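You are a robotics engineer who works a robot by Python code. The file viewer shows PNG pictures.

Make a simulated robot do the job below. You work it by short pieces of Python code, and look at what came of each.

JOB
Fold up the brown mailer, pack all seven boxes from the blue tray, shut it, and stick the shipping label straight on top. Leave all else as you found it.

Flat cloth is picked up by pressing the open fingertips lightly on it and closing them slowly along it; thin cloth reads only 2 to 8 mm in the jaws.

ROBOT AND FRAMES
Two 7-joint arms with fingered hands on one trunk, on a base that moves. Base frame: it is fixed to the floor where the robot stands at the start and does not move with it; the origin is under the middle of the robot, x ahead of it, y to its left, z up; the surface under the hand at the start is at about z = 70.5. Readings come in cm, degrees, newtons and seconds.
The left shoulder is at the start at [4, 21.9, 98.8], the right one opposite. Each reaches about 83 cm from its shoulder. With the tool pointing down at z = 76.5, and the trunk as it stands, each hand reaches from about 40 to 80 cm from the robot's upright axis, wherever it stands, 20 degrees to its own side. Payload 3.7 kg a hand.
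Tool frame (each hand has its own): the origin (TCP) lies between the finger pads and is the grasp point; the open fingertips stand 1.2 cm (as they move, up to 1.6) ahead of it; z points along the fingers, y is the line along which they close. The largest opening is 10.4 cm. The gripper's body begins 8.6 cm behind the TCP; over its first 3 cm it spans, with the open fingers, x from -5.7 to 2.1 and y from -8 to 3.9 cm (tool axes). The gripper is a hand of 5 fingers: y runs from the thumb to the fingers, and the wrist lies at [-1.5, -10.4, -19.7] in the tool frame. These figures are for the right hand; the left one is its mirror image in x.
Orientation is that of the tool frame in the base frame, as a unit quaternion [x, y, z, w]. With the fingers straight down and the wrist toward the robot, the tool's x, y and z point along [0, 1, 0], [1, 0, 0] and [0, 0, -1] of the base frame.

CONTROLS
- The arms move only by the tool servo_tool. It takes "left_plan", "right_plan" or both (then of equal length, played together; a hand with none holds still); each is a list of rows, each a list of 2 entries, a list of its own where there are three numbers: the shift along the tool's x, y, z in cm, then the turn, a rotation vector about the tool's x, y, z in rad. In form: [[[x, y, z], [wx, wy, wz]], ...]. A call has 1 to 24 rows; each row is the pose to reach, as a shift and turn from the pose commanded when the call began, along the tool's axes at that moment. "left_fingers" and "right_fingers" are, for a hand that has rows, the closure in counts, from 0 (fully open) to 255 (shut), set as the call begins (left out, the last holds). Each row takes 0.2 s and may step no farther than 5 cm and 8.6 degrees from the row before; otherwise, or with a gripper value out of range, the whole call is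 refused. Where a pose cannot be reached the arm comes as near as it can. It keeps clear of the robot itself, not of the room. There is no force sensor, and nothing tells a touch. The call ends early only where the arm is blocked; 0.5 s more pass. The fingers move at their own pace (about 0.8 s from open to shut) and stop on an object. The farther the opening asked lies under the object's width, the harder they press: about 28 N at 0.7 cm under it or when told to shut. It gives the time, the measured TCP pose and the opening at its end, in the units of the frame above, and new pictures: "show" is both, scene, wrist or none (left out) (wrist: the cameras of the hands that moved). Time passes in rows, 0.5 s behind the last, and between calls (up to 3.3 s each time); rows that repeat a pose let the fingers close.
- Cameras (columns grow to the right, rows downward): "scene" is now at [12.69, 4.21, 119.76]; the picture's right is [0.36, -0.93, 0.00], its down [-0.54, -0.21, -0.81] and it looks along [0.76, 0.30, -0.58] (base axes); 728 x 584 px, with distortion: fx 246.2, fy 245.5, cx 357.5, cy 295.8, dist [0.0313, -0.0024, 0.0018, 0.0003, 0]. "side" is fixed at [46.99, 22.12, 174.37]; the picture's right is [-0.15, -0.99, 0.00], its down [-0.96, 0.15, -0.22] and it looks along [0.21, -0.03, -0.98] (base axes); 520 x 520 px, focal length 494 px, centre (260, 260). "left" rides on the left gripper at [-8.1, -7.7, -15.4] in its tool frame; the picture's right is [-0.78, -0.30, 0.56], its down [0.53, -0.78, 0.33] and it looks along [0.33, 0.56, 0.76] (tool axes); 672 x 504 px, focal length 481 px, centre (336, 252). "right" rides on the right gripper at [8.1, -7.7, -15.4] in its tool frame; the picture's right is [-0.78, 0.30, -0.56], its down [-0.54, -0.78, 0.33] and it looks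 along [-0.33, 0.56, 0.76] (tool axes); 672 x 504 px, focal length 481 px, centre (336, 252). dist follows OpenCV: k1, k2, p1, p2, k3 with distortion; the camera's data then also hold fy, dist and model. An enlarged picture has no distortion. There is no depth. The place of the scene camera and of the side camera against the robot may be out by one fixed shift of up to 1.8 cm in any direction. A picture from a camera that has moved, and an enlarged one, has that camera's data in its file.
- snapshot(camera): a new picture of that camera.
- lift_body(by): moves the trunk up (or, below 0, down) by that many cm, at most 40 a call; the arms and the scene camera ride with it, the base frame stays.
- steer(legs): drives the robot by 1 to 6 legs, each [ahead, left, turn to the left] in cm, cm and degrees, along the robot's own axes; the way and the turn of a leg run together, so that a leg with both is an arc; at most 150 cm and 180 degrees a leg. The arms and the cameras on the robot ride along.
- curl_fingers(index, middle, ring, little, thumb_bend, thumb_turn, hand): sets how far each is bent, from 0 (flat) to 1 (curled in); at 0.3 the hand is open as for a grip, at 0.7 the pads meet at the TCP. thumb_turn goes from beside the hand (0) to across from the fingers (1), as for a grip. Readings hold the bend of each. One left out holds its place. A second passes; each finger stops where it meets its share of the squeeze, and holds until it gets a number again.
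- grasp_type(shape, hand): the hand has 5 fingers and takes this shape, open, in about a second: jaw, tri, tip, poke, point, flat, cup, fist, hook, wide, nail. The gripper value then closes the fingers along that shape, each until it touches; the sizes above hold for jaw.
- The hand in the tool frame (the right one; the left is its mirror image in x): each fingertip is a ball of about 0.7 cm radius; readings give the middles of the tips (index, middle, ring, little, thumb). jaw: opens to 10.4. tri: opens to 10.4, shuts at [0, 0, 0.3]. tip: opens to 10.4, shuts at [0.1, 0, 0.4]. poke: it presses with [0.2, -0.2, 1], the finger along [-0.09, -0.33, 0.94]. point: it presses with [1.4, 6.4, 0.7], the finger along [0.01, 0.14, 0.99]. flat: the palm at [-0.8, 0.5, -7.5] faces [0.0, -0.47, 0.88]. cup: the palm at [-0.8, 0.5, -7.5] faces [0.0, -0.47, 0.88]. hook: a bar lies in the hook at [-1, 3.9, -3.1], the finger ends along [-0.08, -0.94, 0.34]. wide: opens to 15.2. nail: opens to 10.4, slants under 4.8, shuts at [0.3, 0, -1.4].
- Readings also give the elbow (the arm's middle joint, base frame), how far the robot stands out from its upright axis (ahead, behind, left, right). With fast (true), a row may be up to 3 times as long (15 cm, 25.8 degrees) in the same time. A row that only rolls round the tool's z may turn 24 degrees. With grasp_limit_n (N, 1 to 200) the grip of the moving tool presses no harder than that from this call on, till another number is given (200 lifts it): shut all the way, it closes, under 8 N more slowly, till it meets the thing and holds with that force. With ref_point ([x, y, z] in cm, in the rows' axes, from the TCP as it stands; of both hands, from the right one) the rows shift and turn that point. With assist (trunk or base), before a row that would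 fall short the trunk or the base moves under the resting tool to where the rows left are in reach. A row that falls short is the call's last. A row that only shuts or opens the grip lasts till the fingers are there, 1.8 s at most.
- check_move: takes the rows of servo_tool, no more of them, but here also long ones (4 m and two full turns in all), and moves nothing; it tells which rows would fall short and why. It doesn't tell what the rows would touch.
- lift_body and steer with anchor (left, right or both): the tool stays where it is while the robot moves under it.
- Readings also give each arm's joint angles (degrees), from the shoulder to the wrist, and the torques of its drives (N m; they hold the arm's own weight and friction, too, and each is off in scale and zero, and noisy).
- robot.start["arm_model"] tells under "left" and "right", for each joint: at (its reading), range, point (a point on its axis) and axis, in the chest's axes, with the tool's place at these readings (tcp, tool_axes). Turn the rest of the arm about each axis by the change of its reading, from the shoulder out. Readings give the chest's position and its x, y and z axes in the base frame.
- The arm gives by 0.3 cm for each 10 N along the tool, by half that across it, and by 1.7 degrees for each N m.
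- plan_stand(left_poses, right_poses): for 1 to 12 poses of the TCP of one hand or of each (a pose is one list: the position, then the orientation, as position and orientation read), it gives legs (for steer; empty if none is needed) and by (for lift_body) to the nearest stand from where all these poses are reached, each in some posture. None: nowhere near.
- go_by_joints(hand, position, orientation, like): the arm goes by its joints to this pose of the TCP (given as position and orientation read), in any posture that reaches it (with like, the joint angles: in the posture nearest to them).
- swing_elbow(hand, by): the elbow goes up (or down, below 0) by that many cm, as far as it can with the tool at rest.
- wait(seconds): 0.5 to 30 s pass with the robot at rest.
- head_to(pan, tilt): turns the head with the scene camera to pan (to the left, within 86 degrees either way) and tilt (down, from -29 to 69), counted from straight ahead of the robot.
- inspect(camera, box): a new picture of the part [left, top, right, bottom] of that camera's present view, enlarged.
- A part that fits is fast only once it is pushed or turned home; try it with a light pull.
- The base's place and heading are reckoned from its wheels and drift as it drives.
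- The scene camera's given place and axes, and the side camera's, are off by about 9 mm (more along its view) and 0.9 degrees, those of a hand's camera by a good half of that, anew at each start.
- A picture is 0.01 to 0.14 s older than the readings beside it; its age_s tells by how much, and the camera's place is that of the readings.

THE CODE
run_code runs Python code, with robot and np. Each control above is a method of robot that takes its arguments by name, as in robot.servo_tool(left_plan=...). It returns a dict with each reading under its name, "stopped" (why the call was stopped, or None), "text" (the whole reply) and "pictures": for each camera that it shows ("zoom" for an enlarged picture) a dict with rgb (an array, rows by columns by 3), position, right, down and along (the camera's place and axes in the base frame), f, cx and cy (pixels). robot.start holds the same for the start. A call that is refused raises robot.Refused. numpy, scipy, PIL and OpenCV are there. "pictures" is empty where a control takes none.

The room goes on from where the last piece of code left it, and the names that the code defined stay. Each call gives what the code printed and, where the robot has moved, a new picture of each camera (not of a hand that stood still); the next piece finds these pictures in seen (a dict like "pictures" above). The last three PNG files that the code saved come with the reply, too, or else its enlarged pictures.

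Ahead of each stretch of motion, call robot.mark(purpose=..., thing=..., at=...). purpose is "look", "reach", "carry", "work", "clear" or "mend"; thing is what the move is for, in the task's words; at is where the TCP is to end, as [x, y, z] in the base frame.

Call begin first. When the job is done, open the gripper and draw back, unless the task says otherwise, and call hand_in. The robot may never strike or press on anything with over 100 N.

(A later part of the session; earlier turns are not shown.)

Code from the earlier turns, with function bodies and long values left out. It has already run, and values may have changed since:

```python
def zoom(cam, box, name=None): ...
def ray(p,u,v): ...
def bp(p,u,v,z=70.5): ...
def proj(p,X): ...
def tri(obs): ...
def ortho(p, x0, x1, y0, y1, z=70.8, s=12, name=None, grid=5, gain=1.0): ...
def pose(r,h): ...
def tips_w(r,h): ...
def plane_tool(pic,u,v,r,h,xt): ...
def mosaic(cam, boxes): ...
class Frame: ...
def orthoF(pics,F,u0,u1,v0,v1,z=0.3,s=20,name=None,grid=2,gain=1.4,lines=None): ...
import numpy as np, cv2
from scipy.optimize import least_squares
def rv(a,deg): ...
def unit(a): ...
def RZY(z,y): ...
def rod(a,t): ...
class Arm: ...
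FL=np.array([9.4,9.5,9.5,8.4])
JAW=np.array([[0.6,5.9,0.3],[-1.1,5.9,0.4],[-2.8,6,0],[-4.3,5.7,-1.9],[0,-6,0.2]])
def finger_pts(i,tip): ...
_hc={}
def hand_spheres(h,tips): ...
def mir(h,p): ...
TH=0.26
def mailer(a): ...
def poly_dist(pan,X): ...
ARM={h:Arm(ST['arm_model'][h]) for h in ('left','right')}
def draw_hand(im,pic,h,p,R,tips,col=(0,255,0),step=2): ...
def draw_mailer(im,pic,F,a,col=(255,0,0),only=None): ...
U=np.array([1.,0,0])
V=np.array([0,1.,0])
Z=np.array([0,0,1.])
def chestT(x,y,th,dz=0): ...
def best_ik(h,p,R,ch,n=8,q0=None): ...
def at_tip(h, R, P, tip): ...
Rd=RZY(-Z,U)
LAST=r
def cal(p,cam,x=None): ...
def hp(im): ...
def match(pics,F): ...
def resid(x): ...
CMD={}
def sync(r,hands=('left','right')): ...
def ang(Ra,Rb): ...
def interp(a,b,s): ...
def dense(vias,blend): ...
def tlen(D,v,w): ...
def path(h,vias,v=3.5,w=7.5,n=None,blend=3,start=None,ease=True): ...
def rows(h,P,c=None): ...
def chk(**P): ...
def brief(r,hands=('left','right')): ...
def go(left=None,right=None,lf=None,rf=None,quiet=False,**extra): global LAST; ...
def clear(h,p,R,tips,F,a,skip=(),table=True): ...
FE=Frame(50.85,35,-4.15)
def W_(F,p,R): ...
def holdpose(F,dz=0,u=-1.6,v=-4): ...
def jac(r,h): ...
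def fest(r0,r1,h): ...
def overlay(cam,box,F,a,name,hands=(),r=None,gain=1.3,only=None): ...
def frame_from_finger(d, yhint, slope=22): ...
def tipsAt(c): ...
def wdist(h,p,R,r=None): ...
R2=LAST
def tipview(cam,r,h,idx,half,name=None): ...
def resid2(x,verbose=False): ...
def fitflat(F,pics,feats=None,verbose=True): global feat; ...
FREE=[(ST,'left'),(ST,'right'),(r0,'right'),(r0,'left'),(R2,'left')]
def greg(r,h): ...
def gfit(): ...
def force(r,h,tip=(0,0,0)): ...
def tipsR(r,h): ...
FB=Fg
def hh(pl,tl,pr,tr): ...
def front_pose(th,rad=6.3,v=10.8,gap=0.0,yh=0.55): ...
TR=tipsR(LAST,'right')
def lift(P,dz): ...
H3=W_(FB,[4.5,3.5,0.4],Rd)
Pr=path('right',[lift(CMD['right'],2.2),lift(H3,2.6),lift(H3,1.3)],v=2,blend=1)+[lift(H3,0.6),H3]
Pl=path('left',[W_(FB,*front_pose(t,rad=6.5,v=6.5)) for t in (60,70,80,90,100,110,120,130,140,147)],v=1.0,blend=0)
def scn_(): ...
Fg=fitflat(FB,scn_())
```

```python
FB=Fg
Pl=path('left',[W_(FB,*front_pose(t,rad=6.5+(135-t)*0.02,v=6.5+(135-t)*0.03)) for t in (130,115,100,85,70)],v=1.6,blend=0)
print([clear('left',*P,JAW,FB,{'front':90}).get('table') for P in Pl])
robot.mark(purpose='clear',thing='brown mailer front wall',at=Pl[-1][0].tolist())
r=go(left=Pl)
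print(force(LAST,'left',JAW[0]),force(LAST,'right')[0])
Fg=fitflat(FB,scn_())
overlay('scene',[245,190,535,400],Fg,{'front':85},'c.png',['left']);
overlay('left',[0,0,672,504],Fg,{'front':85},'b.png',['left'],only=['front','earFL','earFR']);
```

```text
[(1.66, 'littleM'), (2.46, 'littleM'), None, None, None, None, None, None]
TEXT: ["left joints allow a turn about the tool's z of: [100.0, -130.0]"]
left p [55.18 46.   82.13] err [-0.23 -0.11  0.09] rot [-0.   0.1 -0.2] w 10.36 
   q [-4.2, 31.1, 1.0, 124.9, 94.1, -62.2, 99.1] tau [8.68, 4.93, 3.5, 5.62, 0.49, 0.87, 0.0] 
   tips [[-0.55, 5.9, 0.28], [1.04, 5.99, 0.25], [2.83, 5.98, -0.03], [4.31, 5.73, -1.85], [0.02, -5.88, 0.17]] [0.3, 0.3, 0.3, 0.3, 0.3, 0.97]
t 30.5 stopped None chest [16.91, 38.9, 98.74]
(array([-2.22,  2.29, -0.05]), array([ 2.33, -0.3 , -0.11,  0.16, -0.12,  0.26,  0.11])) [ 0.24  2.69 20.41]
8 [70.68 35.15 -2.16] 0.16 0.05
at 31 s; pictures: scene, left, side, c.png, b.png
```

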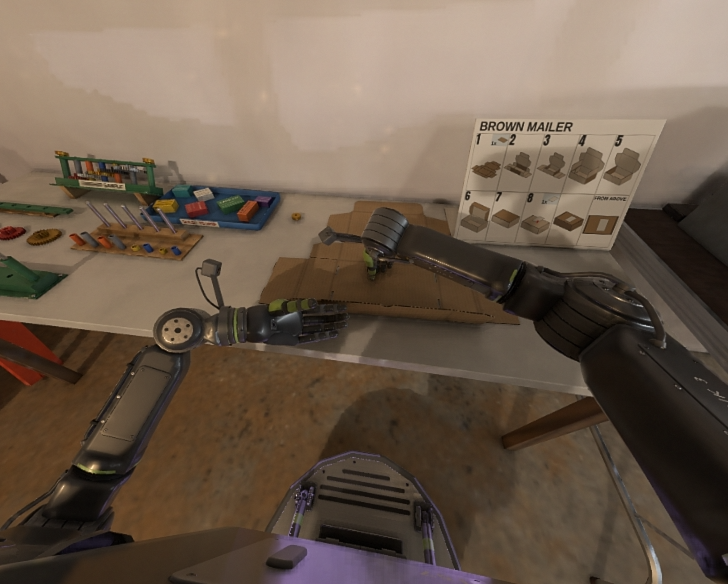

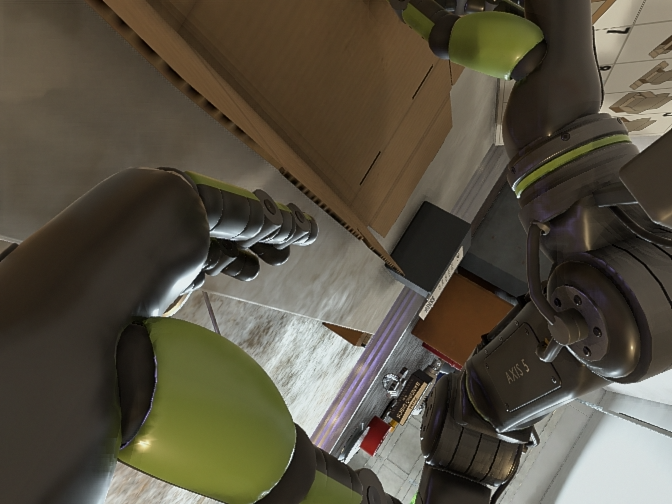

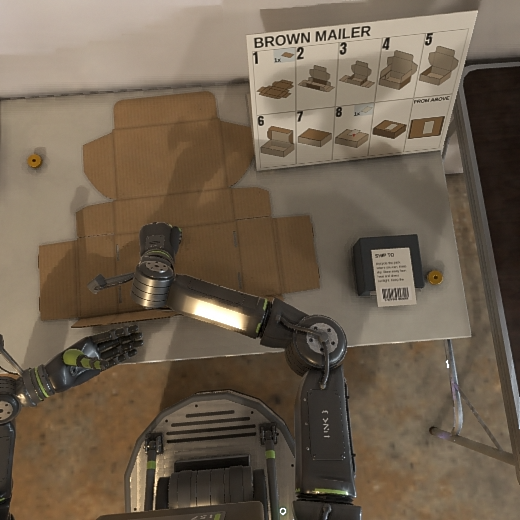

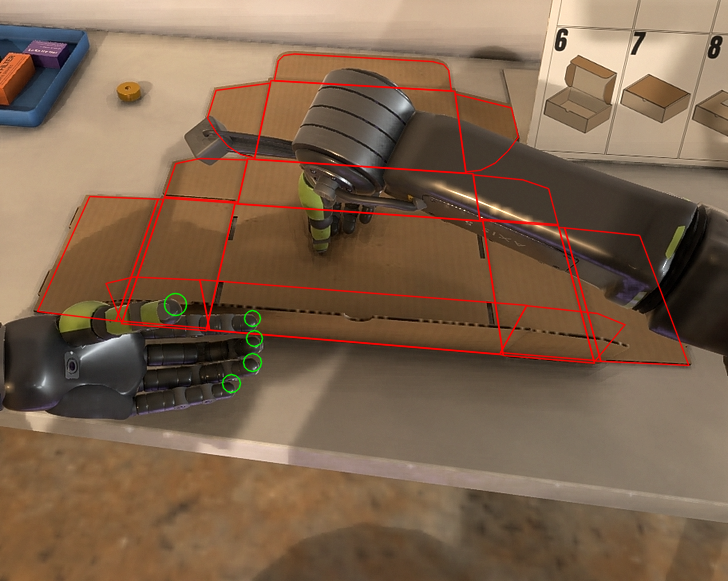

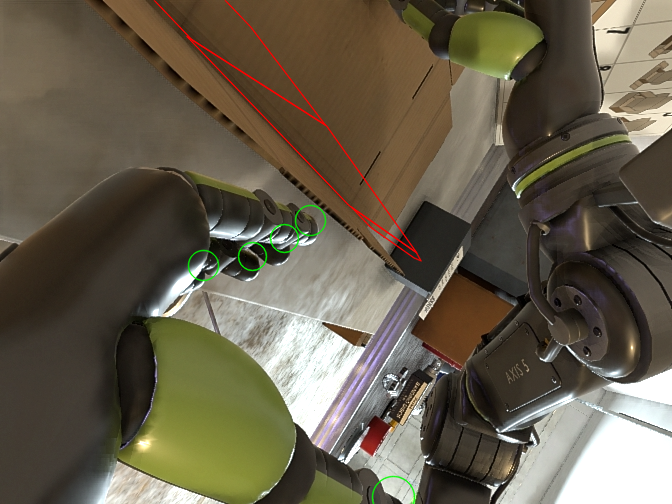

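```python
FB=Fg
def fp2(t): return W_(FB,*front_pose(t,rad=6.8,v=5.5,yh=np.interp(t,[90,160],[0.55,0.12])))
for th in (75,90,120,140,160,170):
    P=fp2(th); print(th,round(wdist('left',*P)),clear('left',*P,JAW,FB,{'front':th}),hh(P,JAW,pose(LAST,'right'),TR),clear('right',*pose(LAST,'right'),TR,FB,{'front':th},skip=('base','back'),table=False))
Pl=path('left',[fp2(t) for t in (78,90,100,110,120,130,140,150,160,168)],v=1.2,blend=0)
c=chk(left=Pl)
if 'every row' in c['text'] and min(hh(P,JAW,pose(LAST,'right'),TR)[0] for P in Pl)>1.5:
    robot.mark(purpose='work',thing='brown mailer front wall',at=Pl[-1][0].tolist())
    r=go(left=Pl)
    print(force(LAST,'left',JAW[0]),force(LAST,'right')[0])
    Fg=fitflat(FB,scn_())
    overlay('left',[0,0,672,504],Fg,{'front':158},'b.png',['left'],only=['front','earFL','earFR']);
    overlay('right',[0,0,672,504],Fg,{'front':158},'c.png',['left'],only=['front','earFL','earFR','base']);
```

```text
75 33 {'front': (0.02, 'index'), 'earFL': (1.08, 'indexP'), 'table': (2.39, 'littleM')} (8.4, 'thumb', 'wrist') {}
90 33 {'front': (0.02, 'index'), 'earFL': (1.15, 'indexP')} (6.8, 'thumb', 'wrist') {}
120 37 {'front': (0.02, 'index'), 'earFL': (1.19, 'indexP')} (2.7, 'thumbP', 'cam') {}
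140 40 {'front': (0.02, 'index'), 'earFL': (1.22, 'indexP')} (0.5, 'thumbP', 'cam') {'front': (2.41, 'thumbMC')}
160 44 {'front': (0.02, 'index'), 'earFL': (1.27, 'indexP'), 'base': (1.52, 'little'), 'table': (1.78, 'little'), 'sideL': (2.48, 'littleP')} (1.1, 'thumbP', 'cam') {'front': (1.77, 'thumbP')}
170 46 {'front': (0.02, 'index'), 'base': (0.43, 'little'), 'table': (0.69, 'little'), 'earFL': (1.11, 'littleP'), 'sideL': (1.48, 'littleP')} (1.9, 'thumb', 'flange') {'front': (2.02, 'thumbP')}
every row is in reach
left fingertips at the last pose, as now bent (base frame): [[68.5, 40.7, 73.0], [66.8, 40.7, 72.7], [65.2, 41.0, 72.4], [63.7, 43.0, 72.2], [66.6, 42.8, 84.4]]
at 31 s; pictures: scene, side
```

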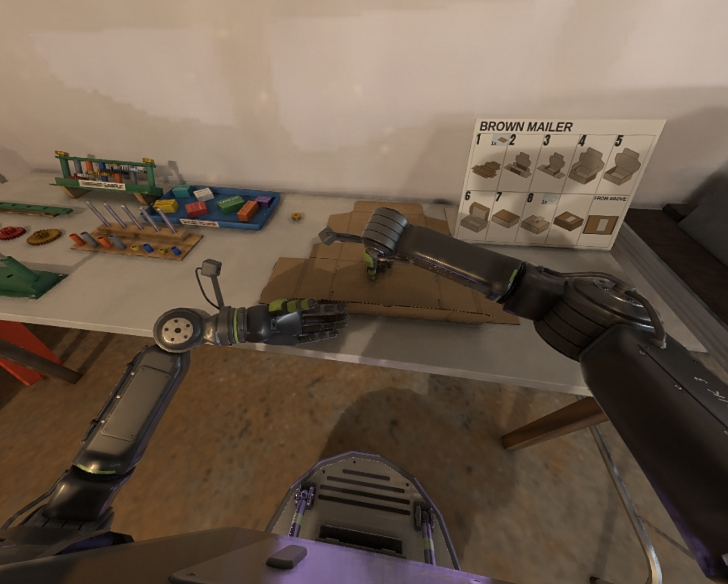

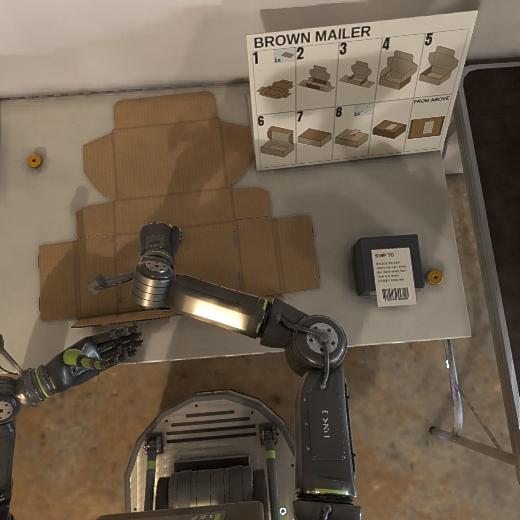

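```python
def fp2(t): return W_(FB,*front_pose(t,rad=6.8,v=5.0,yh=np.interp(t,[130,145,168],[0.55,0.48,0.2])))
Pl=path('left',[fp2(t) for t in (78,90,100,110,120,130,140,150,160,168)],v=1.2,blend=0)
hs=[hh(P,JAW,pose(LAST,'right'),TR) for P in Pl]; print(hs); print(clear('left',*Pl[-1],JAW,FB,{'front':168}))
if min(h[0] for h in hs)>1.5:
    robot.mark(purpose='work',thing='brown mailer front wall',at=Pl[-1][0].tolist())
    r=go(left=Pl)
    print(force(LAST,'left',JAW[0]),force(LAST,'right')[0])
    Fg=fitflat(FB,scn_())
    overlay('left',[0,0,672,504],Fg,{'front':158},'b.png',['left'],only=['front','earFL','earFR']);
    overlay('right',[0,0,672,504],Fg,{'front':158},'c.png',['left'],only=['front','earFL','earFR','base']);
```

```text
[(9.6, 'index', 'flange'), (9.2, 'index', 'flange'), (8.6, 'thumb', 'wrist'), (7.9, 'thumb', 'wrist'), (6.9, 'thumb', 'wrist'), (5.8, 'thumb', 'wrist'), (4.8, 'thumb', 'wrist'), (4.0, 'thumb', 'wrist'), (3.4, 'thumb', 'wrist'), (3.0, 'thumbMC', 'cam'), (2.4, 'thumbP', 'cam'), (2.0, 'thumbP', 'cam'), (1.7, 'thumbP', 'cam'), (1.8, 'thumb', 'flange'), (1.7, 'thumb', 'flange')]
{'front': (-0.09, 'little'), 'base': (0.29, 'little'), 'table': (0.55, 'little'), 'earFL': (1.14, 'littleP'), 'sideL': (1.56, 'littleP')}
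TEXT: ["left joints allow a turn about the tool's z of: [190.0, -90.0]"]
left p [66.22 41.51 80.08] err [-0.8  -0.06  1.67] rot [1.2 0.6 0.4] w 10.02 
   q [31.5, 27.9, -19.5, 96.3, 88.6, -78.9, 116.1] tau [1.72, 7.24, -3.35, -7.76, -4.88, 0.49, -0.2] 
   tips [[-0.5, 5.64, 0.32], [1.17, 4.8, 0.75], [2.83, 5.98, -0.03], [4.31, 5.73, -1.85], [-0.06, -5.97, 0.24]] [0.33, 0.37, 0.3, 0.3, 0.3, 0.97]
t 34.0 stopped None chest [16.4, 39.04, 98.88]
(array([-17.21,  12.46,  29.7 ]), array([-11.98,   3.93,  -7.98, -12.83,  -5.48,  -0.04,  -0.14])) [ 0.66 -1.1  17.12]
4 [71.36 34.97 -2.94] 0.14 0.05
at 34 s; pictures: scene, left, side, b.png, c.png
```

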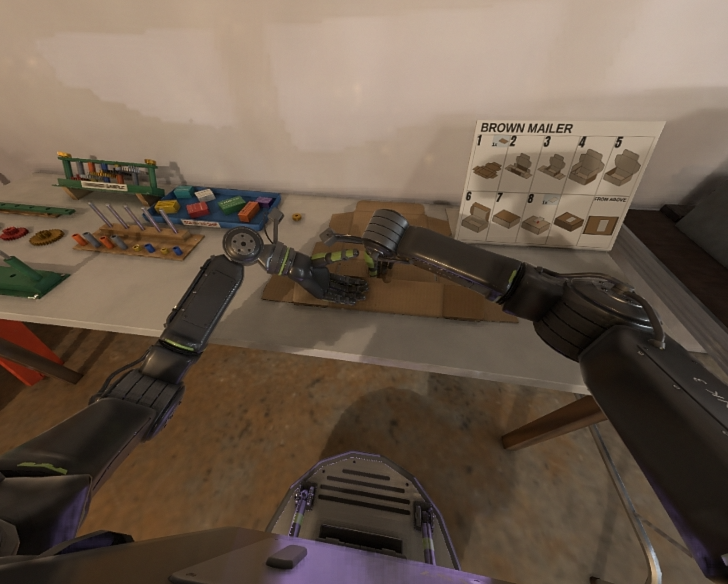

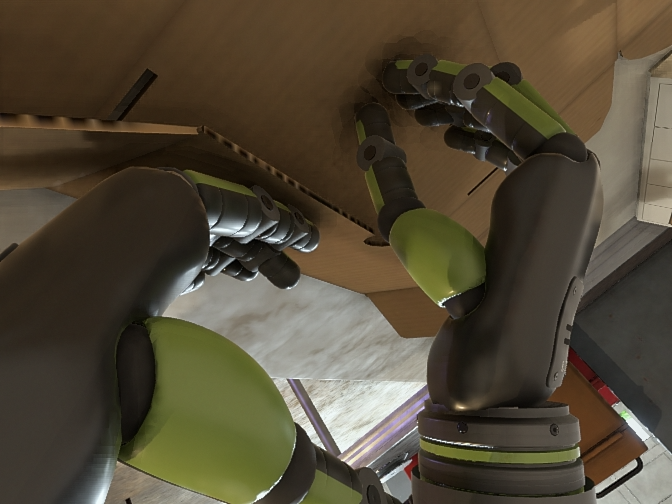

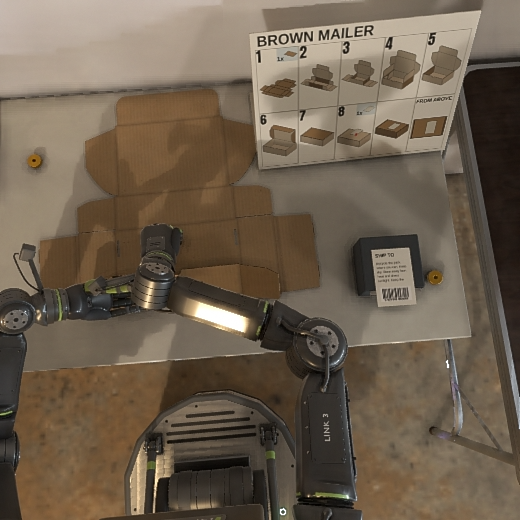

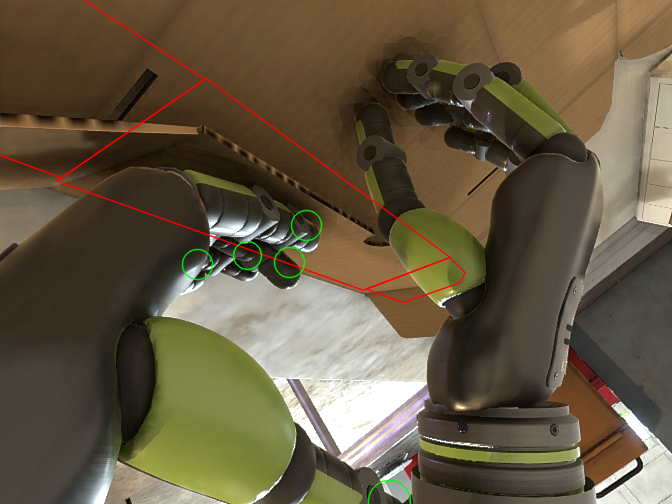

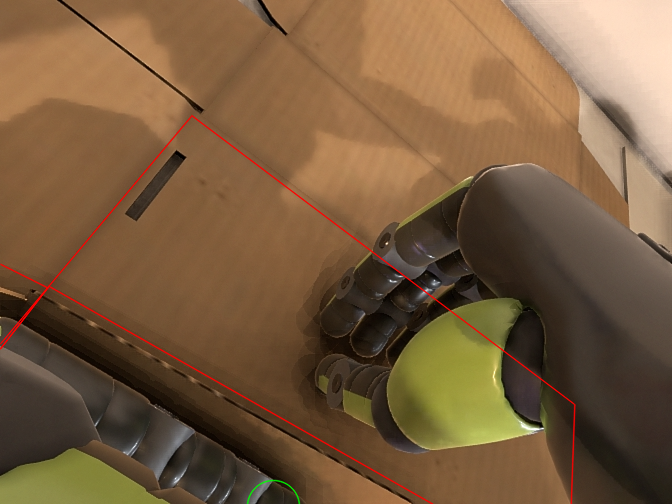

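```python
FB=Fg
pl=cal(seen['left'],'left')
for th in (134,138,142,146): print(th,proj(pl,FB.w(mailer({'front':th})['front']['P'][2])))
zoom('scene',[420,265,530,335],'a.png'); zoom('left',[0,60,260,255],'b.png')
Pl=path('left',[W_(FB,*front_pose(t,rad=6.8+(140-t)*0.02,v=5.5+(140-t)*0.04,yh=0.5)) for t in (140,125,110,95,80,70)],v=1.6,blend=0)
robot.mark(purpose='clear',thing='brown mailer front wall',at=Pl[-1][0].tolist())
r=go(left=Pl)
Fg=fitflat(FB,scn_())
overlay('scene',[245,190,535,400],Fg,{'front':78},'c.png',['left']);
```

```text
134 [[201.05 171.15]]
138 [[204.18 154.16]]
142 [[206.35 137.59]]
146 [[207.57 121.58]]
TEXT: ["left joints allow a turn about the tool's z of: [100.0, -120.0]"]
left p [56.04 45.85 82.6 ] err [-0.26 -0.17  0.07] rot [ 0.  -0.1 -0.2] w 9.79 
   q [-1.1, 31.2, 0.2, 123.2, 94.9, -63.9, 101.5] tau [8.29, 6.0, 4.07, 5.29, 0.49, 0.9, 0.0] 
   tips [[-0.63, 5.73, 0.21], [1.13, 5.92, 0.34], [2.83, 5.98, -0.03], [4.31, 5.73, -1.85], [0.0, -5.92, 0.16]] [0.31, 0.3, 0.3, 0.3, 0.33, 0.97]
t 36.6 stopped None chest [16.89, 38.82, 98.78]
6 [71.59 35.25 -3.64] 0.14 0.03
at 39 s; pictures: scene, right, left, side, a.png, b.png, c.png
```

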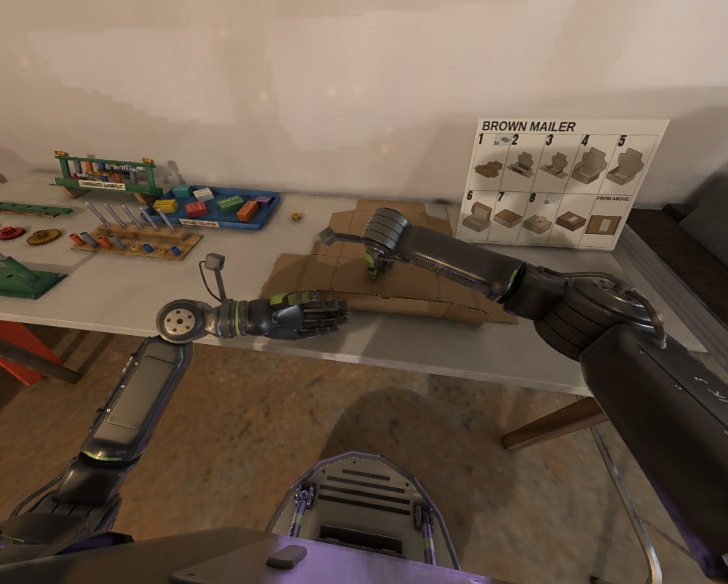

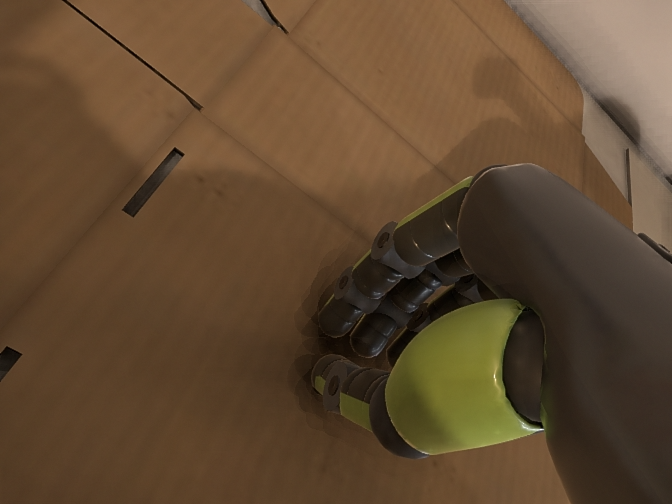

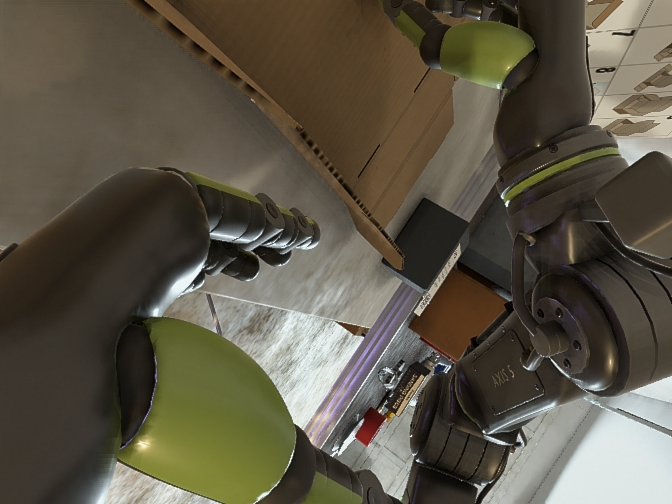

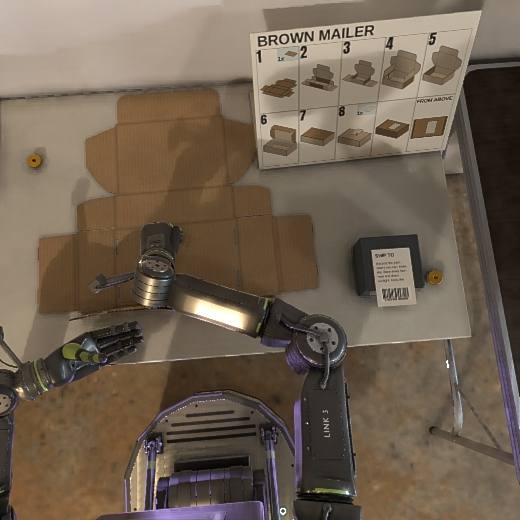

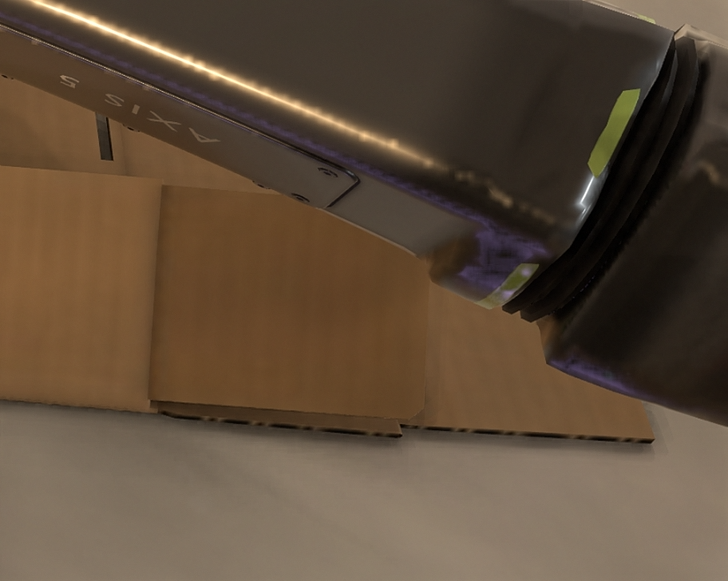

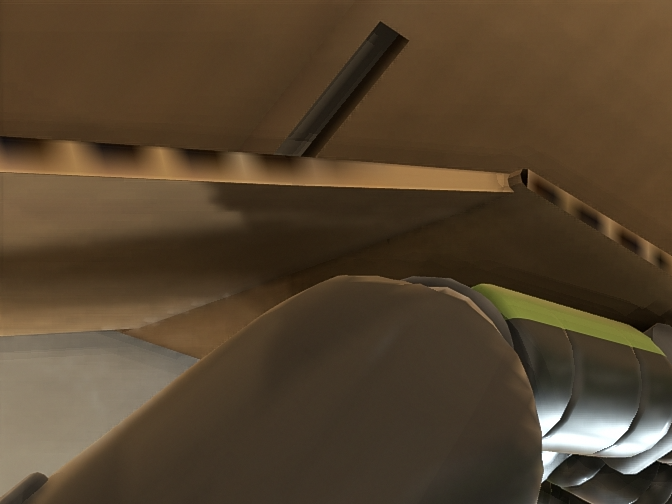

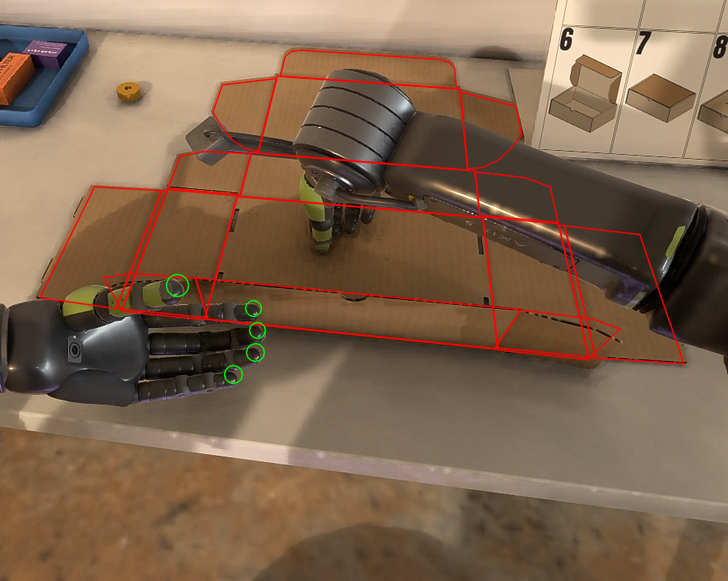

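```python
FB=Fg
FL[:]=[9.13,9.6,9.4,8.3]; _hc.clear()
F2=Frame(*FE.w([7.4,0.5,0])[:2],-4.15); print(F2.o)
def back_pose(th,v=12.3,rad=8.6,into=0,gap=0.0,inplane=0,lag=0):
    Rb=rv(-V,th); Rl=rv(-V,th-lag)
    d=Rl@(rv(U,-into)@rv(Z,-inplane)@(-V))
    R=frame_from_finger(d,Rl@(-Z))
    P=np.array([8.65,v,0.13])+Rb@np.array([rad,0,-0.85-gap])
    return at_tip('left',R,P,JAW[1]),R
print(back_pose(0,into=10)[1]@unit([0,3.4,8.4]), back_pose(0,inplane=10)[1]@unit([0,3.4,8.4]))
for nm,P in (('pre',back_pose(0,v=23.5,into=-40,gap=-3.0)),('mid',back_pose(0,v=18,into=-20,gap=-3.0)),('in',back_pose(0,gap=-3.0)),('45',back_pose(45,into=10)),('90',back_pose(90,into=14,inplane=8)),('135',back_pose(135,into=16,inplane=12))):
    P=W_(F2,*P); o=best_ik('left',*P,(np.array(LAST['chest position']),np.array(LAST['chest axes']).T),n=4,q0=LAST['left_joint angles'])
    print(nm,round(wdist('left',*P),1),F2.l(P[0]+P[1]@[1.5,-10.4,-19.7]),[(round(a,1),round(-b),c.round(0).tolist()) for a,b,c in o[:2]])
```

```text
[58.27 34.96 70.5 ]
[ 0.   -0.98  0.17] [-0.17 -0.98 -0.  ]
pre 56.7 [16.85 37.58 23.99] [(np.float64(0.0), 25, [72.0, 37.0, -59.0, 51.0, 101.0, -90.0, 101.0]), (np.float64(0.0), 14, [94.0, -8.0, 110.0, 51.0, -79.0, -101.0, 49.0])]
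mid 57.8 [16.85 38.66 17.87] [(np.float64(0.0), 32, [70.0, 36.0, -67.0, 46.0, -54.0, 83.0, -89.0]), (np.float64(0.0), 32, [70.0, 36.0, -65.0, 46.0, -55.0, 83.0, -89.0])]
in 59.3 [16.85 37.04  9.86] [(np.float64(0.0), 21, [55.0, 21.0, -23.0, 35.0, 106.0, -94.0, 86.0]), (np.float64(0.0), 7, [55.0, 9.0, 21.0, 35.0, 62.0, -108.0, 85.0])]
45 56.7 [12.81 37.98  7.57] [(np.float64(0.0), 32, [47.0, 31.0, -35.0, 51.0, -48.0, 83.0, -138.0]), (np.float64(0.0), 23, [42.0, 23.0, -12.0, 52.0, 111.0, -92.0, 48.0])]
90 50.9 [ 8.06 37.93 12.04] [(np.float64(0.0), 35, [37.0, 38.0, -26.0, 75.0, 126.0, -80.0, 10.0]), (np.float64(0.0), 27, [34.0, 31.0, -13.0, 75.0, 115.0, -88.0, 14.0])]
135 43.7 [-0.95 37.65 10.04] [(np.float64(0.0), 40, [14.0, 37.0, -7.0, 96.0, 115.0, -75.0, -27.0]), (np.float64(0.0), 35, [14.0, 32.0, -3.0, 96.0, 110.0, -80.0, -25.0])]
at 39 s; pictures: none, as the robot has not moved
```

```python
def minclear(h,Pp,tips,F,a,skip=(),table=True):
    best={}
    for i,P in enumerate(Pp):
        for k,v in clear(h,*P,tips,F,a,skip,table).items():
            if k not in best or v[0]<best[k][0]: best[k]=v+(i,)
    return dict(sorted(best.items(),key=lambda t:t[1][0]))
def minhh(Pl,tl,Pr,tr):
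    n=max(len(Pl),len(Pr)); return min(hh(Pl[min(i,len(Pl)-1)],tl,Pr[min(i,len(Pr)-1)],tr)+(i,) for i in range(n))
A={'front':78,'earFL':-9,'earFR':-9}
def wallpinch(th,v,rad):
    return np.array([-8.65,v,0.13])+rv(V,th)@np.array([-rad,0,0]), rv(V,th-90)@Rd
Lw=W_(F2,*back_pose(0,v=25,into=-40,gap=-9))
Pl=path('left',[(CMD['left'][0]+[0,8,5],interp(CMD['left'],Lw,0.3)[1]),Lw],v=3)
g=W_(FB,*wallpinch(78,11,4.3)); ga=W_(FB,*wallpinch(78,11,10.5))
c=CMD['right']
Pr=path('right',[lift(c,5),(c[0]+[-2,2,11.5],c[1]),ga,g],v=2.2,blend=2.5)
print(len(Pl),len(Pr),minclear('left',Pl,JAW,FB,A),minclear('right',Pr[2:],tipsAt(140),FB,A),minhh(Pl,JAW,Pr,tipsAt(140)))
n=max(len(Pl),len(Pr)); Pl+=[Pl[-1]]*(n-len(Pl)); Pr+=[Pr[-1]]*(n-len(Pr))
c=chk(left=Pl,right=Pr)
```

```text
12 15 {'earFL': (1.63, 'ring', 5), 'front': (1.7, 'index', 0)} {'front': (1.65, 'thumb', 7)} (5.0, 'thumb', 'cam', 5)
every row is in reach
left fingertips at the last pose, as now bent (base frame): [[78.8, 58.5, 79.1], [77.1, 58.6, 78.9], [75.4, 59.1, 78.9], [74.1, 60.9, 79.8], [77.9, 55.0, 90.2]]
right fingertips at the last pose, as now bent (base frame): [[63.8, 47.2, 74.6], [63.7, 45.6, 74.6], [63.6, 44.0, 75.0], [63.5, 42.4, 76.3], [61.7, 46.8, 74.3]]
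at 41 s; pictures: scene, side
```

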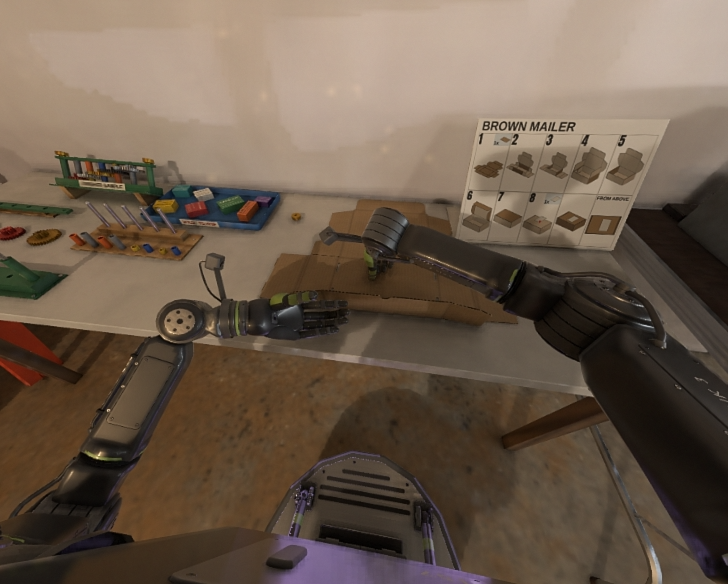

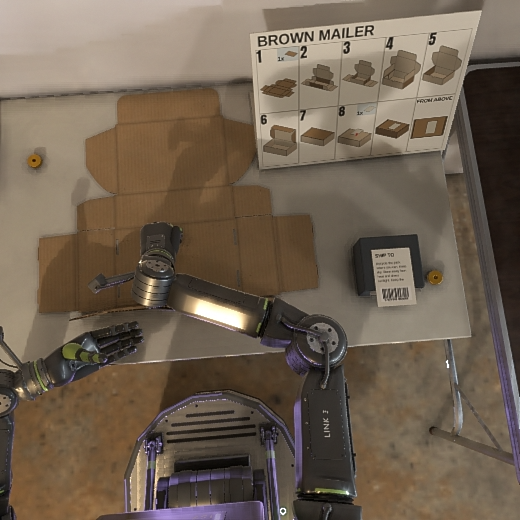

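```python
robot.mark(purpose='reach',thing='brown mailer front wall',at=g[0].tolist())
r=go(left=Pl,right=Pr,rf=140)
FREE+=[(LAST,'left'),(LAST,'right')]
r=go(right=[g],rf=255,grasp_limit_n=22)
g2=W_(F2,*wallpinch(80,11,4.3))
Pr=path('right',[(g[0]+[-3,0.8,1.3],g[1]),lift(g2,1.5)],v=2.0)
robot.mark(purpose='carry',thing='brown mailer',at=Pr[-1][0].tolist())
r=go(right=Pr)
overlay('scene',[230,200,550,420],F2,A,'a.png',['right','left']);
```

```text
TEXT: ["left joints allow a turn about the tool's z of: [160.0, -20.0]", "right joints allow a turn about the tool's z of: [80.0, -80.0]"]
left p [78.15 57.04 84.56] err [-0.12 -0.09  0.05] rot [ 0.3  0.  -0.3] w 9.79 
   q [70.5, 32.8, -34.9, 53.0, 83.8, -105.6, 105.1] tau [25.09, 1.87, 4.65, 3.76, 0.38, 0.06, 0.03] 
   tips [[-0.63, 5.73, 0.21], [1.13, 5.92, 0.34], [2.83, 5.98, -0.03], [4.31, 5.73, -1.85], [0.0, -5.92, 0.16]] [0.31, 0.3, 0.3, 0.3, 0.33, 0.97]
right p [62.69 46.69 74.95] err [-0.08 -0.15  0.11] rot [ 0.  -0.   0.1] w 4.81 
   q [86.8, -1.4, -100.0, 101.8, -142.7, 93.9, -74.2] tau [12.73, -1.9, 7.3, -1.42, -0.9, 0.29, 0.09] 
   tips [[0.61, 3.07, 0.43], [-1.09, 2.96, 0.4], [-2.85, 3.09, -0.01], [-4.36, 3.37, -1.18], [-0.02, -3.18, 0.38]] [0.52, 0.52, 0.52, 0.52, 0.51, 1.0]
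t 45.4 stopped None chest [17.14, 38.88, 99.08]
TEXT: ["right joints allow a turn about the tool's z of: [80.0, -80.0]"]
right p [62.68 46.71 74.93] err [-0.09 -0.13  0.09] rot [ 0.  -0.   0.1] w 0.01 
   q [86.8, -1.4, -100.0, 101.8, -142.7, 93.9, -74.3] tau [11.88, -1.67, 6.87, -1.7, -0.93, 0.42, 0.24] 
   tips [[0.56, 0.4, 0.27], [-1.18, 0.45, 0.42], [-2.79, 0.42, 0.28], [-4.35, 0.27, -1.07], [0.01, -0.99, 0.29]] [0.71, 0.71, 0.7, 0.71, 0.69, 1.0]
t 47.8 stopped None chest [17.15, 38.88, 99.07]
TEXT: ["right joints allow a turn about the tool's z of: [250.0, -100.0]"]
right p [49.69 46.45 76.38] err [-0.   -0.16  0.02] rot [-0.3  0.1 -0.1] w 0.01 
   q [84.7, -7.9, -97.0, 120.4, -136.7, 115.4, -59.3] tau [10.36, -3.06, 6.49, -0.76, -0.71, 0.42, 0.03] 
   tips [[0.56, 0.4, 0.27], [-1.32, 0.23, 0.27], [-2.81, 0.11, -0.01], [-4.24, 0.06, -1.25], [0.01, -0.99, 0.29]] [0.71, 0.71, 0.72, 0.72, 0.69, 1.0]
t 50.3 stopped None chest [17.2, 39.02, 98.86]
at 51 s; pictures: scene, right, left, side, a.png
```

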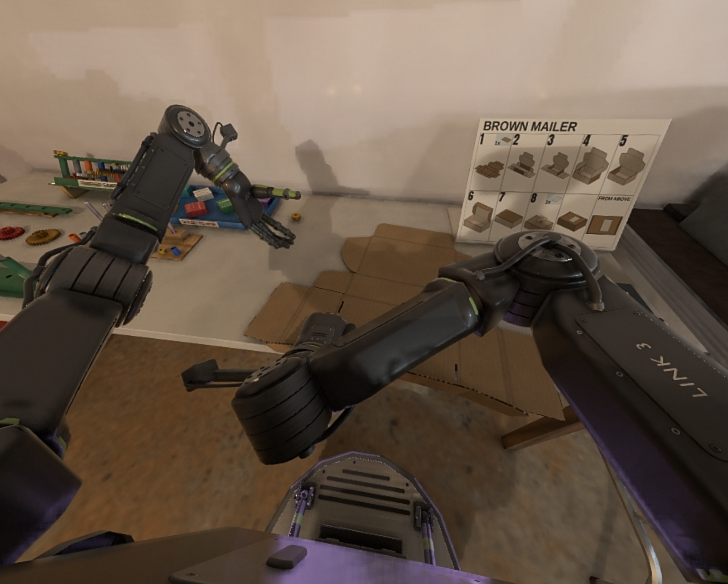

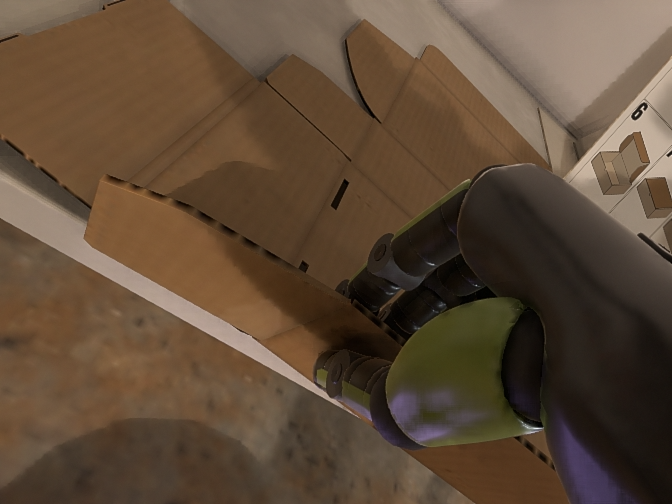

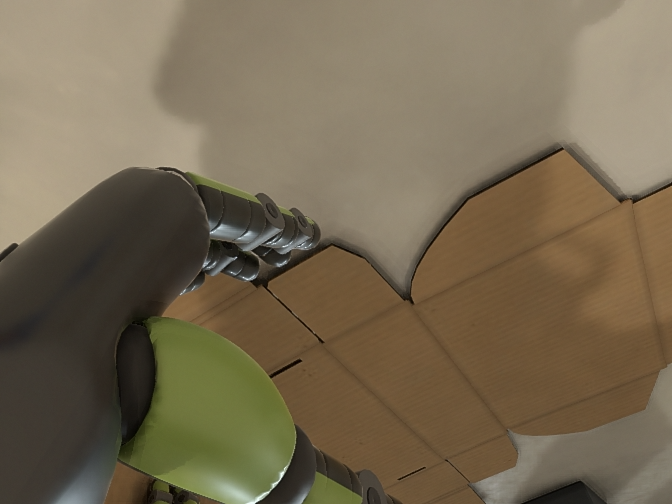

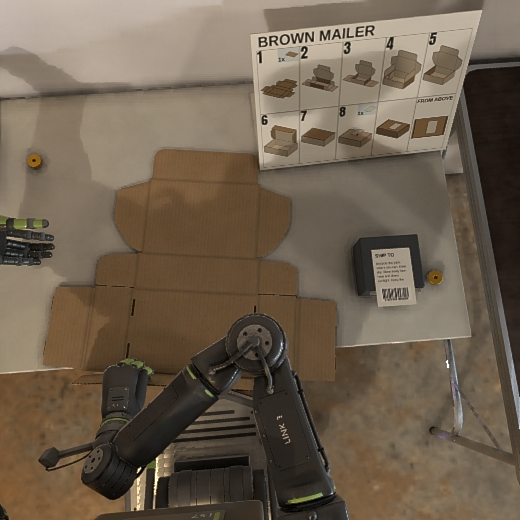

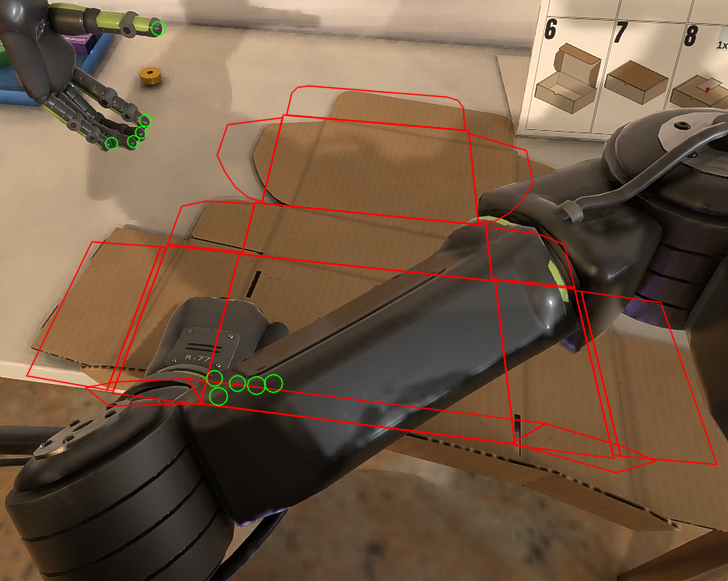

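```python
def fitfull(F,a,pts,keys=(),tilt=True,verbose=True):
    # pts: (pic, panel, (u,v) flat coords, (px,py)); free: x,y,th,(z,roll,pitch), named angles
    def build(x):
        G=Frame(x[0],x[1],x[2]); b=dict(a); i=3
        if tilt: b['t']=np.array([0,0,x[3]]); b['R']=rv(U,x[4])@rv(V,x[5]); i=6
        for k in keys: b[k]=x[i]; i+=1
        return G,b
    def f(x):
        G,b=build(x); M=mailer(b); r=[]
        for p,n,uv,px in pts:
            P=G.w(M[n]['R']@np.array([uv[0],uv[1],TH/2])+M[n]['t']); r+=list((proj(p,P)[0]-px)*((P-p['position'])@p['along'])/p['f'])
        return np.r_[r,0.002*(x-x0)]
    x0=np.r_[F.o[:2],F.th,[0,0,0] if tilt else [],[a.get(k,0) for k in keys]]
    s=least_squares(f,x0,loss='soft_l1',f_scale=0.2)
    if verbose: print(dict(zip(['x','y','th']+(['z','roll','pitch'] if tilt else [])+list(keys),s.x.round(2).tolist())),'res',np.abs(s.fun[:2*len(pts)]).reshape(-1,2).max(1))
    return build(s.x)
pl=cal(seen['left'],'left'); pr=cal(seen['right'],'right'); ps=cal(seen['side'],'side'); pc=cal(seen['scene'],'scene')
pts=[(pl,'lid',(16.6,12.5),(410,300)),(pl,'base',(8.8,13.2),(322,341)),(pl,'wingL',(30.5,19.2),(564,148)),(pl,'lid',(33.5,12.25),(630,201)),(pl,'sideL',(8.75,21.25),(265,286)),(pl,'lid',(16.6,-12.5),(511,430)),
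(pr,'base',(8.8,13.2),(351,161)),(pr,'lid',(16.6,12.5),(379,121)),(pr,'wingL',(30.5,19.2),(364,20)),(pr,'sideL',(8.75,21.25),(265,80)),(pr,'base',(4.65,12.72),(340,194)),
(ps,'innerL',(-8.15,29.45),(43,366)),(ps,'innerL',(8.15,29.45),(56,286)),(ps,'innerR',(8.15,-29.45),(336,299)),(ps,'innerR',(-8.15,-29.45),(335,380)),(ps,'wingR',(30.5,-19.2),(291,197))]
Fg,Ag=fitfull(Frame(57,33,-11),A,pts)
print(Fg.l(pose(LAST,'right')[0]), LAST['right_elbow'], LAST['left_elbow'])
overlay('side',[30,110,350,430],Fg,Ag,'a.png');
```

```text
{'x': 56.4, 'y': 33.78, 'th': -11.76, 'z': 1.06, 'roll': 0.05, 'pitch': 1.26} res [0.27 0.16 0.21 0.28 0.13 0.13 0.1  0.23 0.07 0.1  0.08 0.46 0.27 0.23
 0.17 0.31]
[-9.15 11.03  5.88] [50.89, 20.76, 96.01] [49.91, 74.45, 91.47]
at 53 s; pictures: a.png
```

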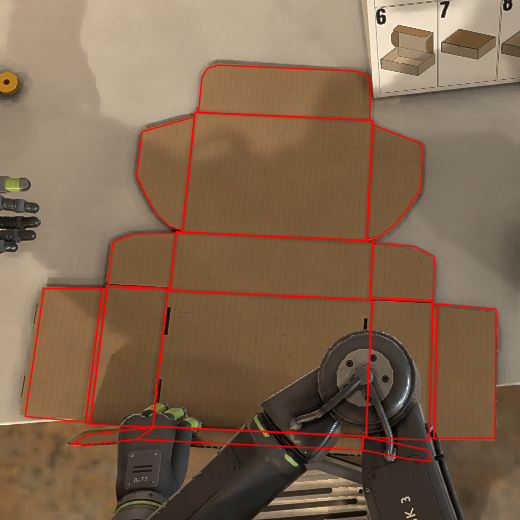

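```python
F2=Frame(58.3,35.3,-4.15)
def straddle(v,uf=-1.5,dz=0.0):
    w=(uf+9.55); return np.array([(uf-9.55)/2,v,0.26+1.1+dz]),Rd
def seg_clear(a,b,rad,F,ang_):
    X=F.l(np.linspace(a,b,20)); return min((round(float((poly_dist(pn,X)[0]-rad).min()),1),n) for n,pn in mailer(ang_).items())
for st in [(16.9,38.9,-4.3,0),(12,45,-20,0),(13,42,-15,0),(10,46,-24,0),(11,47,-20,-3),(9,48,-28,0)]:
    ch=chestT(*st); print(st)
    for nm,h,P in (('pinch','right',W_(F2,*wallpinch(82,11,9))),('strad','right',W_(F2,*straddle(11))),('strad-3','right',W_(F2,*straddle(-3))),('in','left',W_(F2,*back_pose(0,gap=-3))),('135','left',W_(F2,*back_pose(135,into=16,inplane=12)))):
        e,m,q=best_ik(h,*P,ch,n=1,q0=LAST[h+'_joint angles'])[0]
        pp,RR,PP,AA=ARM[h].fk(q,True); el=ch[0]+ch[1]@PP[3]; wr=ch[0]+ch[1]@PP[5]
        print('   ',nm,round(e,1),round(-m),q.round(0),el.round(0),[seg_clear(el,wr,5,F2,{'back':t,'front':78}) for t in (115,135)] if h=='right' else '')
```

```text
(16.9, 38.9, -4.3, 0)
    pinch 0.0 10 [ 118.  -13. -106.  119. -110.   88.  -45.] [ 47.  24. 113.] [(7.4, 'tuck'), (4.4, 'tuck')]
    strad 0.0 16 [  99.   -7. -111.  110. -121.   85.  -57.] [ 50.  20. 103.] [(-1.2, 'tuck'), (-4.8, 'tuck')]
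    strad-3 0.0 12 [  98.   20. -114.  132. -133.   86.  -60.] [ 49.   6. 102.] [(4.1, 'tuck'), (-4.7, 'tuck')]
    in 0.0 21 [ 55.  22. -23.  35. 106. -94.  86.] [49. 69. 83.] 
    135 0.0 38 [ 14.  35.  -5.  96. 113. -77. -27.] [32. 78. 74.] 
(12, 45, -20, 0)
    pinch 0.0 14 [ 111.   -9. -105.  114. -122.   81.  -64.] [ 38.  20. 109.] [(11.3, 'tuck'), (4.6, 'tuck')]
    strad 0.0 15 [  94.   -8. -107.  100. -127.   77.  -79.] [ 39.  18. 100.] [(7.1, 'tuck'), (-3.0, 'tuck')]
    strad-3 0.0 28 [  91.   19. -106.  116. -134.   74.  -88.] [34.  5. 99.] [(8.3, 'tuck'), (-2.5, 'tuck')]
    in 0.0 26 [ 47.  33. -15.  44. 108. -89.  91.] [49. 73. 82.] 
    135 0.0 44 [  3.  37.   9. 100. 111. -71. -24.] [33. 81. 74.] 
(13, 42, -15, 0)
    pinch 0.0 11 [ 113.  -12. -105.  114. -118.   83.  -59.] [ 41.  20. 110.] [(9.8, 'tuck'), (4.6, 'tuck')]
    strad 0.0 14 [  95.   -9. -108.  101. -126.   79.  -73.] [ 43.  18. 101.] [(4.8, 'tuck'), (-3.7, 'tuck')]
    strad-3 0.0 24 [  93.   18. -108.  120. -134.   78.  -79.] [ 39.   4. 100.] [(7.7, 'tuck'), (-3.0, 'tuck')]
    in 0.0 23 [ 52.  30. -18.  37. 107. -92.  88.] [49. 71. 83.] 
    135 0.0 42 [  7.  38.   5.  97. 113. -73. -26.] [32. 80. 74.] 
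(10, 46, -24, 0)
    pinch 0.0 13 [ 108.  -10. -104.  110. -124.   78.  -71.] [ 35.  19. 108.] [(12.8, 'tuck'), (4.6, 'tuck')]
    strad 0.0 13 [  92.  -10. -105.   94. -127.   74.  -86.] [36. 19. 99.] [(8.3, 'tuck'), (-2.6, 'tuck')]
    strad-3 0.0 32 [  91.   15. -105.  109. -132.   70.  -94.] [31.  6. 99.] [(8.3, 'tuck'), (-2.5, 'tuck')]
    in 0.0 26 [ 48.  35. -13.  40. 108. -89.  89.] [49. 72. 83.] 
    135 0.0 44 [  1.  37.  13.  99. 111. -71. -24.] [33. 81. 74.] 
(11, 47, -20, -3)
    pinch 0.0 19 [ 114.   -4. -103.  115. -118.   79.  -69.] [ 36.  19. 108.] [(12.4, 'tuck'), (4.6, 'tuck')]
    strad 0.0 19 [  98.   -4. -105.  101. -123.   75.  -82.] [ 38.  18. 100.] [(8.1, 'tuck'), (-2.8, 'tuck')]
    strad-3 0.0 28 [  94.   22. -103.  116. -129.   73.  -93.] [32.  5. 98.] [(8.3, 'tuck'), (-2.5, 'tuck')]
    in 0.0 27 [ 50.  32. -15.  44. 107. -88.  95.] [49. 74. 80.] 
    135 0.0 42 [  8.  38.   6. 102. 109. -69. -18.] [34. 83. 71.] 
(9, 48, -28, 0)
    pinch 0.0 14 [ 106.   -9. -103.  108. -126.   76.  -76.] [ 32.  19. 107.] [(13.0, 'tuck'), (4.6, 'tuck')]
    strad 0.0 12 [  91.  -11. -104.   91. -128.   71.  -91.] [33. 19. 99.] [(8.3, 'tuck'), (-2.5, 'tuck')]
    strad-3 0.0 33 [  90.   13. -104.  104. -131.   66. -100.] [27.  7. 98.] [(8.3, 'tuck'), (-2.5, 'tuck')]
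    in 0.0 28 [ 45.  38. -11.  42. 109. -87.  90.] [49. 73. 82.] 
    135 0.0 44 [ -1.  36.  17. 100. 109. -70. -23.] [33. 82. 73.]
at 53 s; pictures: none, as the robot has not moved
```

```python
robot.mark(purpose='carry',thing='brown mailer',at=CMD['right'][0].tolist())
r=robot.steer(legs=[[-6.0,4.9,-15.7]],anchor='both'); LAST=r; brief(r); print(r['robot x, y, heading'])
sync(r)
r=robot.head_to(pan=14,tilt=50); LAST=r
```

```text
left p [78.14 57.2  84.51] err [-0.13  0.07 -0.  ] rot [ 0.2  0.1 -0. ] w 9.79 
   q [63.7, 46.1, -27.9, 59.5, 85.0, -103.6, 111.8] tau [21.4, 4.99, 5.18, 3.78, 0.37, 0.27, 0.05] 
   tips [[-0.63, 5.73, 0.21], [1.13, 5.92, 0.34], [2.83, 5.98, -0.03], [4.31, 5.73, -1.85], [0.0, -5.92, 0.16]] [0.31, 0.3, 0.3, 0.3, 0.33, 0.97]
right p [49.72 46.61 76.44] err [ 0.03 -0.    0.08] rot [-0.2  0.  -0.1] w 0.01 
   q [88.2, -5.7, -98.4, 115.4, -140.4, 97.1, -74.0] tau [10.97, -0.98, 7.54, -1.31, -0.98, 0.3, 0.12] 
   tips [[0.43, 0.52, 0.23], [-0.83, 0.32, 0.28], [-2.81, 0.11, -0.01], [-4.24, 0.06, -1.25], [0.03, -0.82, 0.32]] [0.71, 0.71, 0.72, 0.72, 0.69, 1.0]
t 55.3 stopped None chest [12.33, 45.12, 98.85]
[11.9, 45.08, -19.7]
at 57 s; pictures: scene, side
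```

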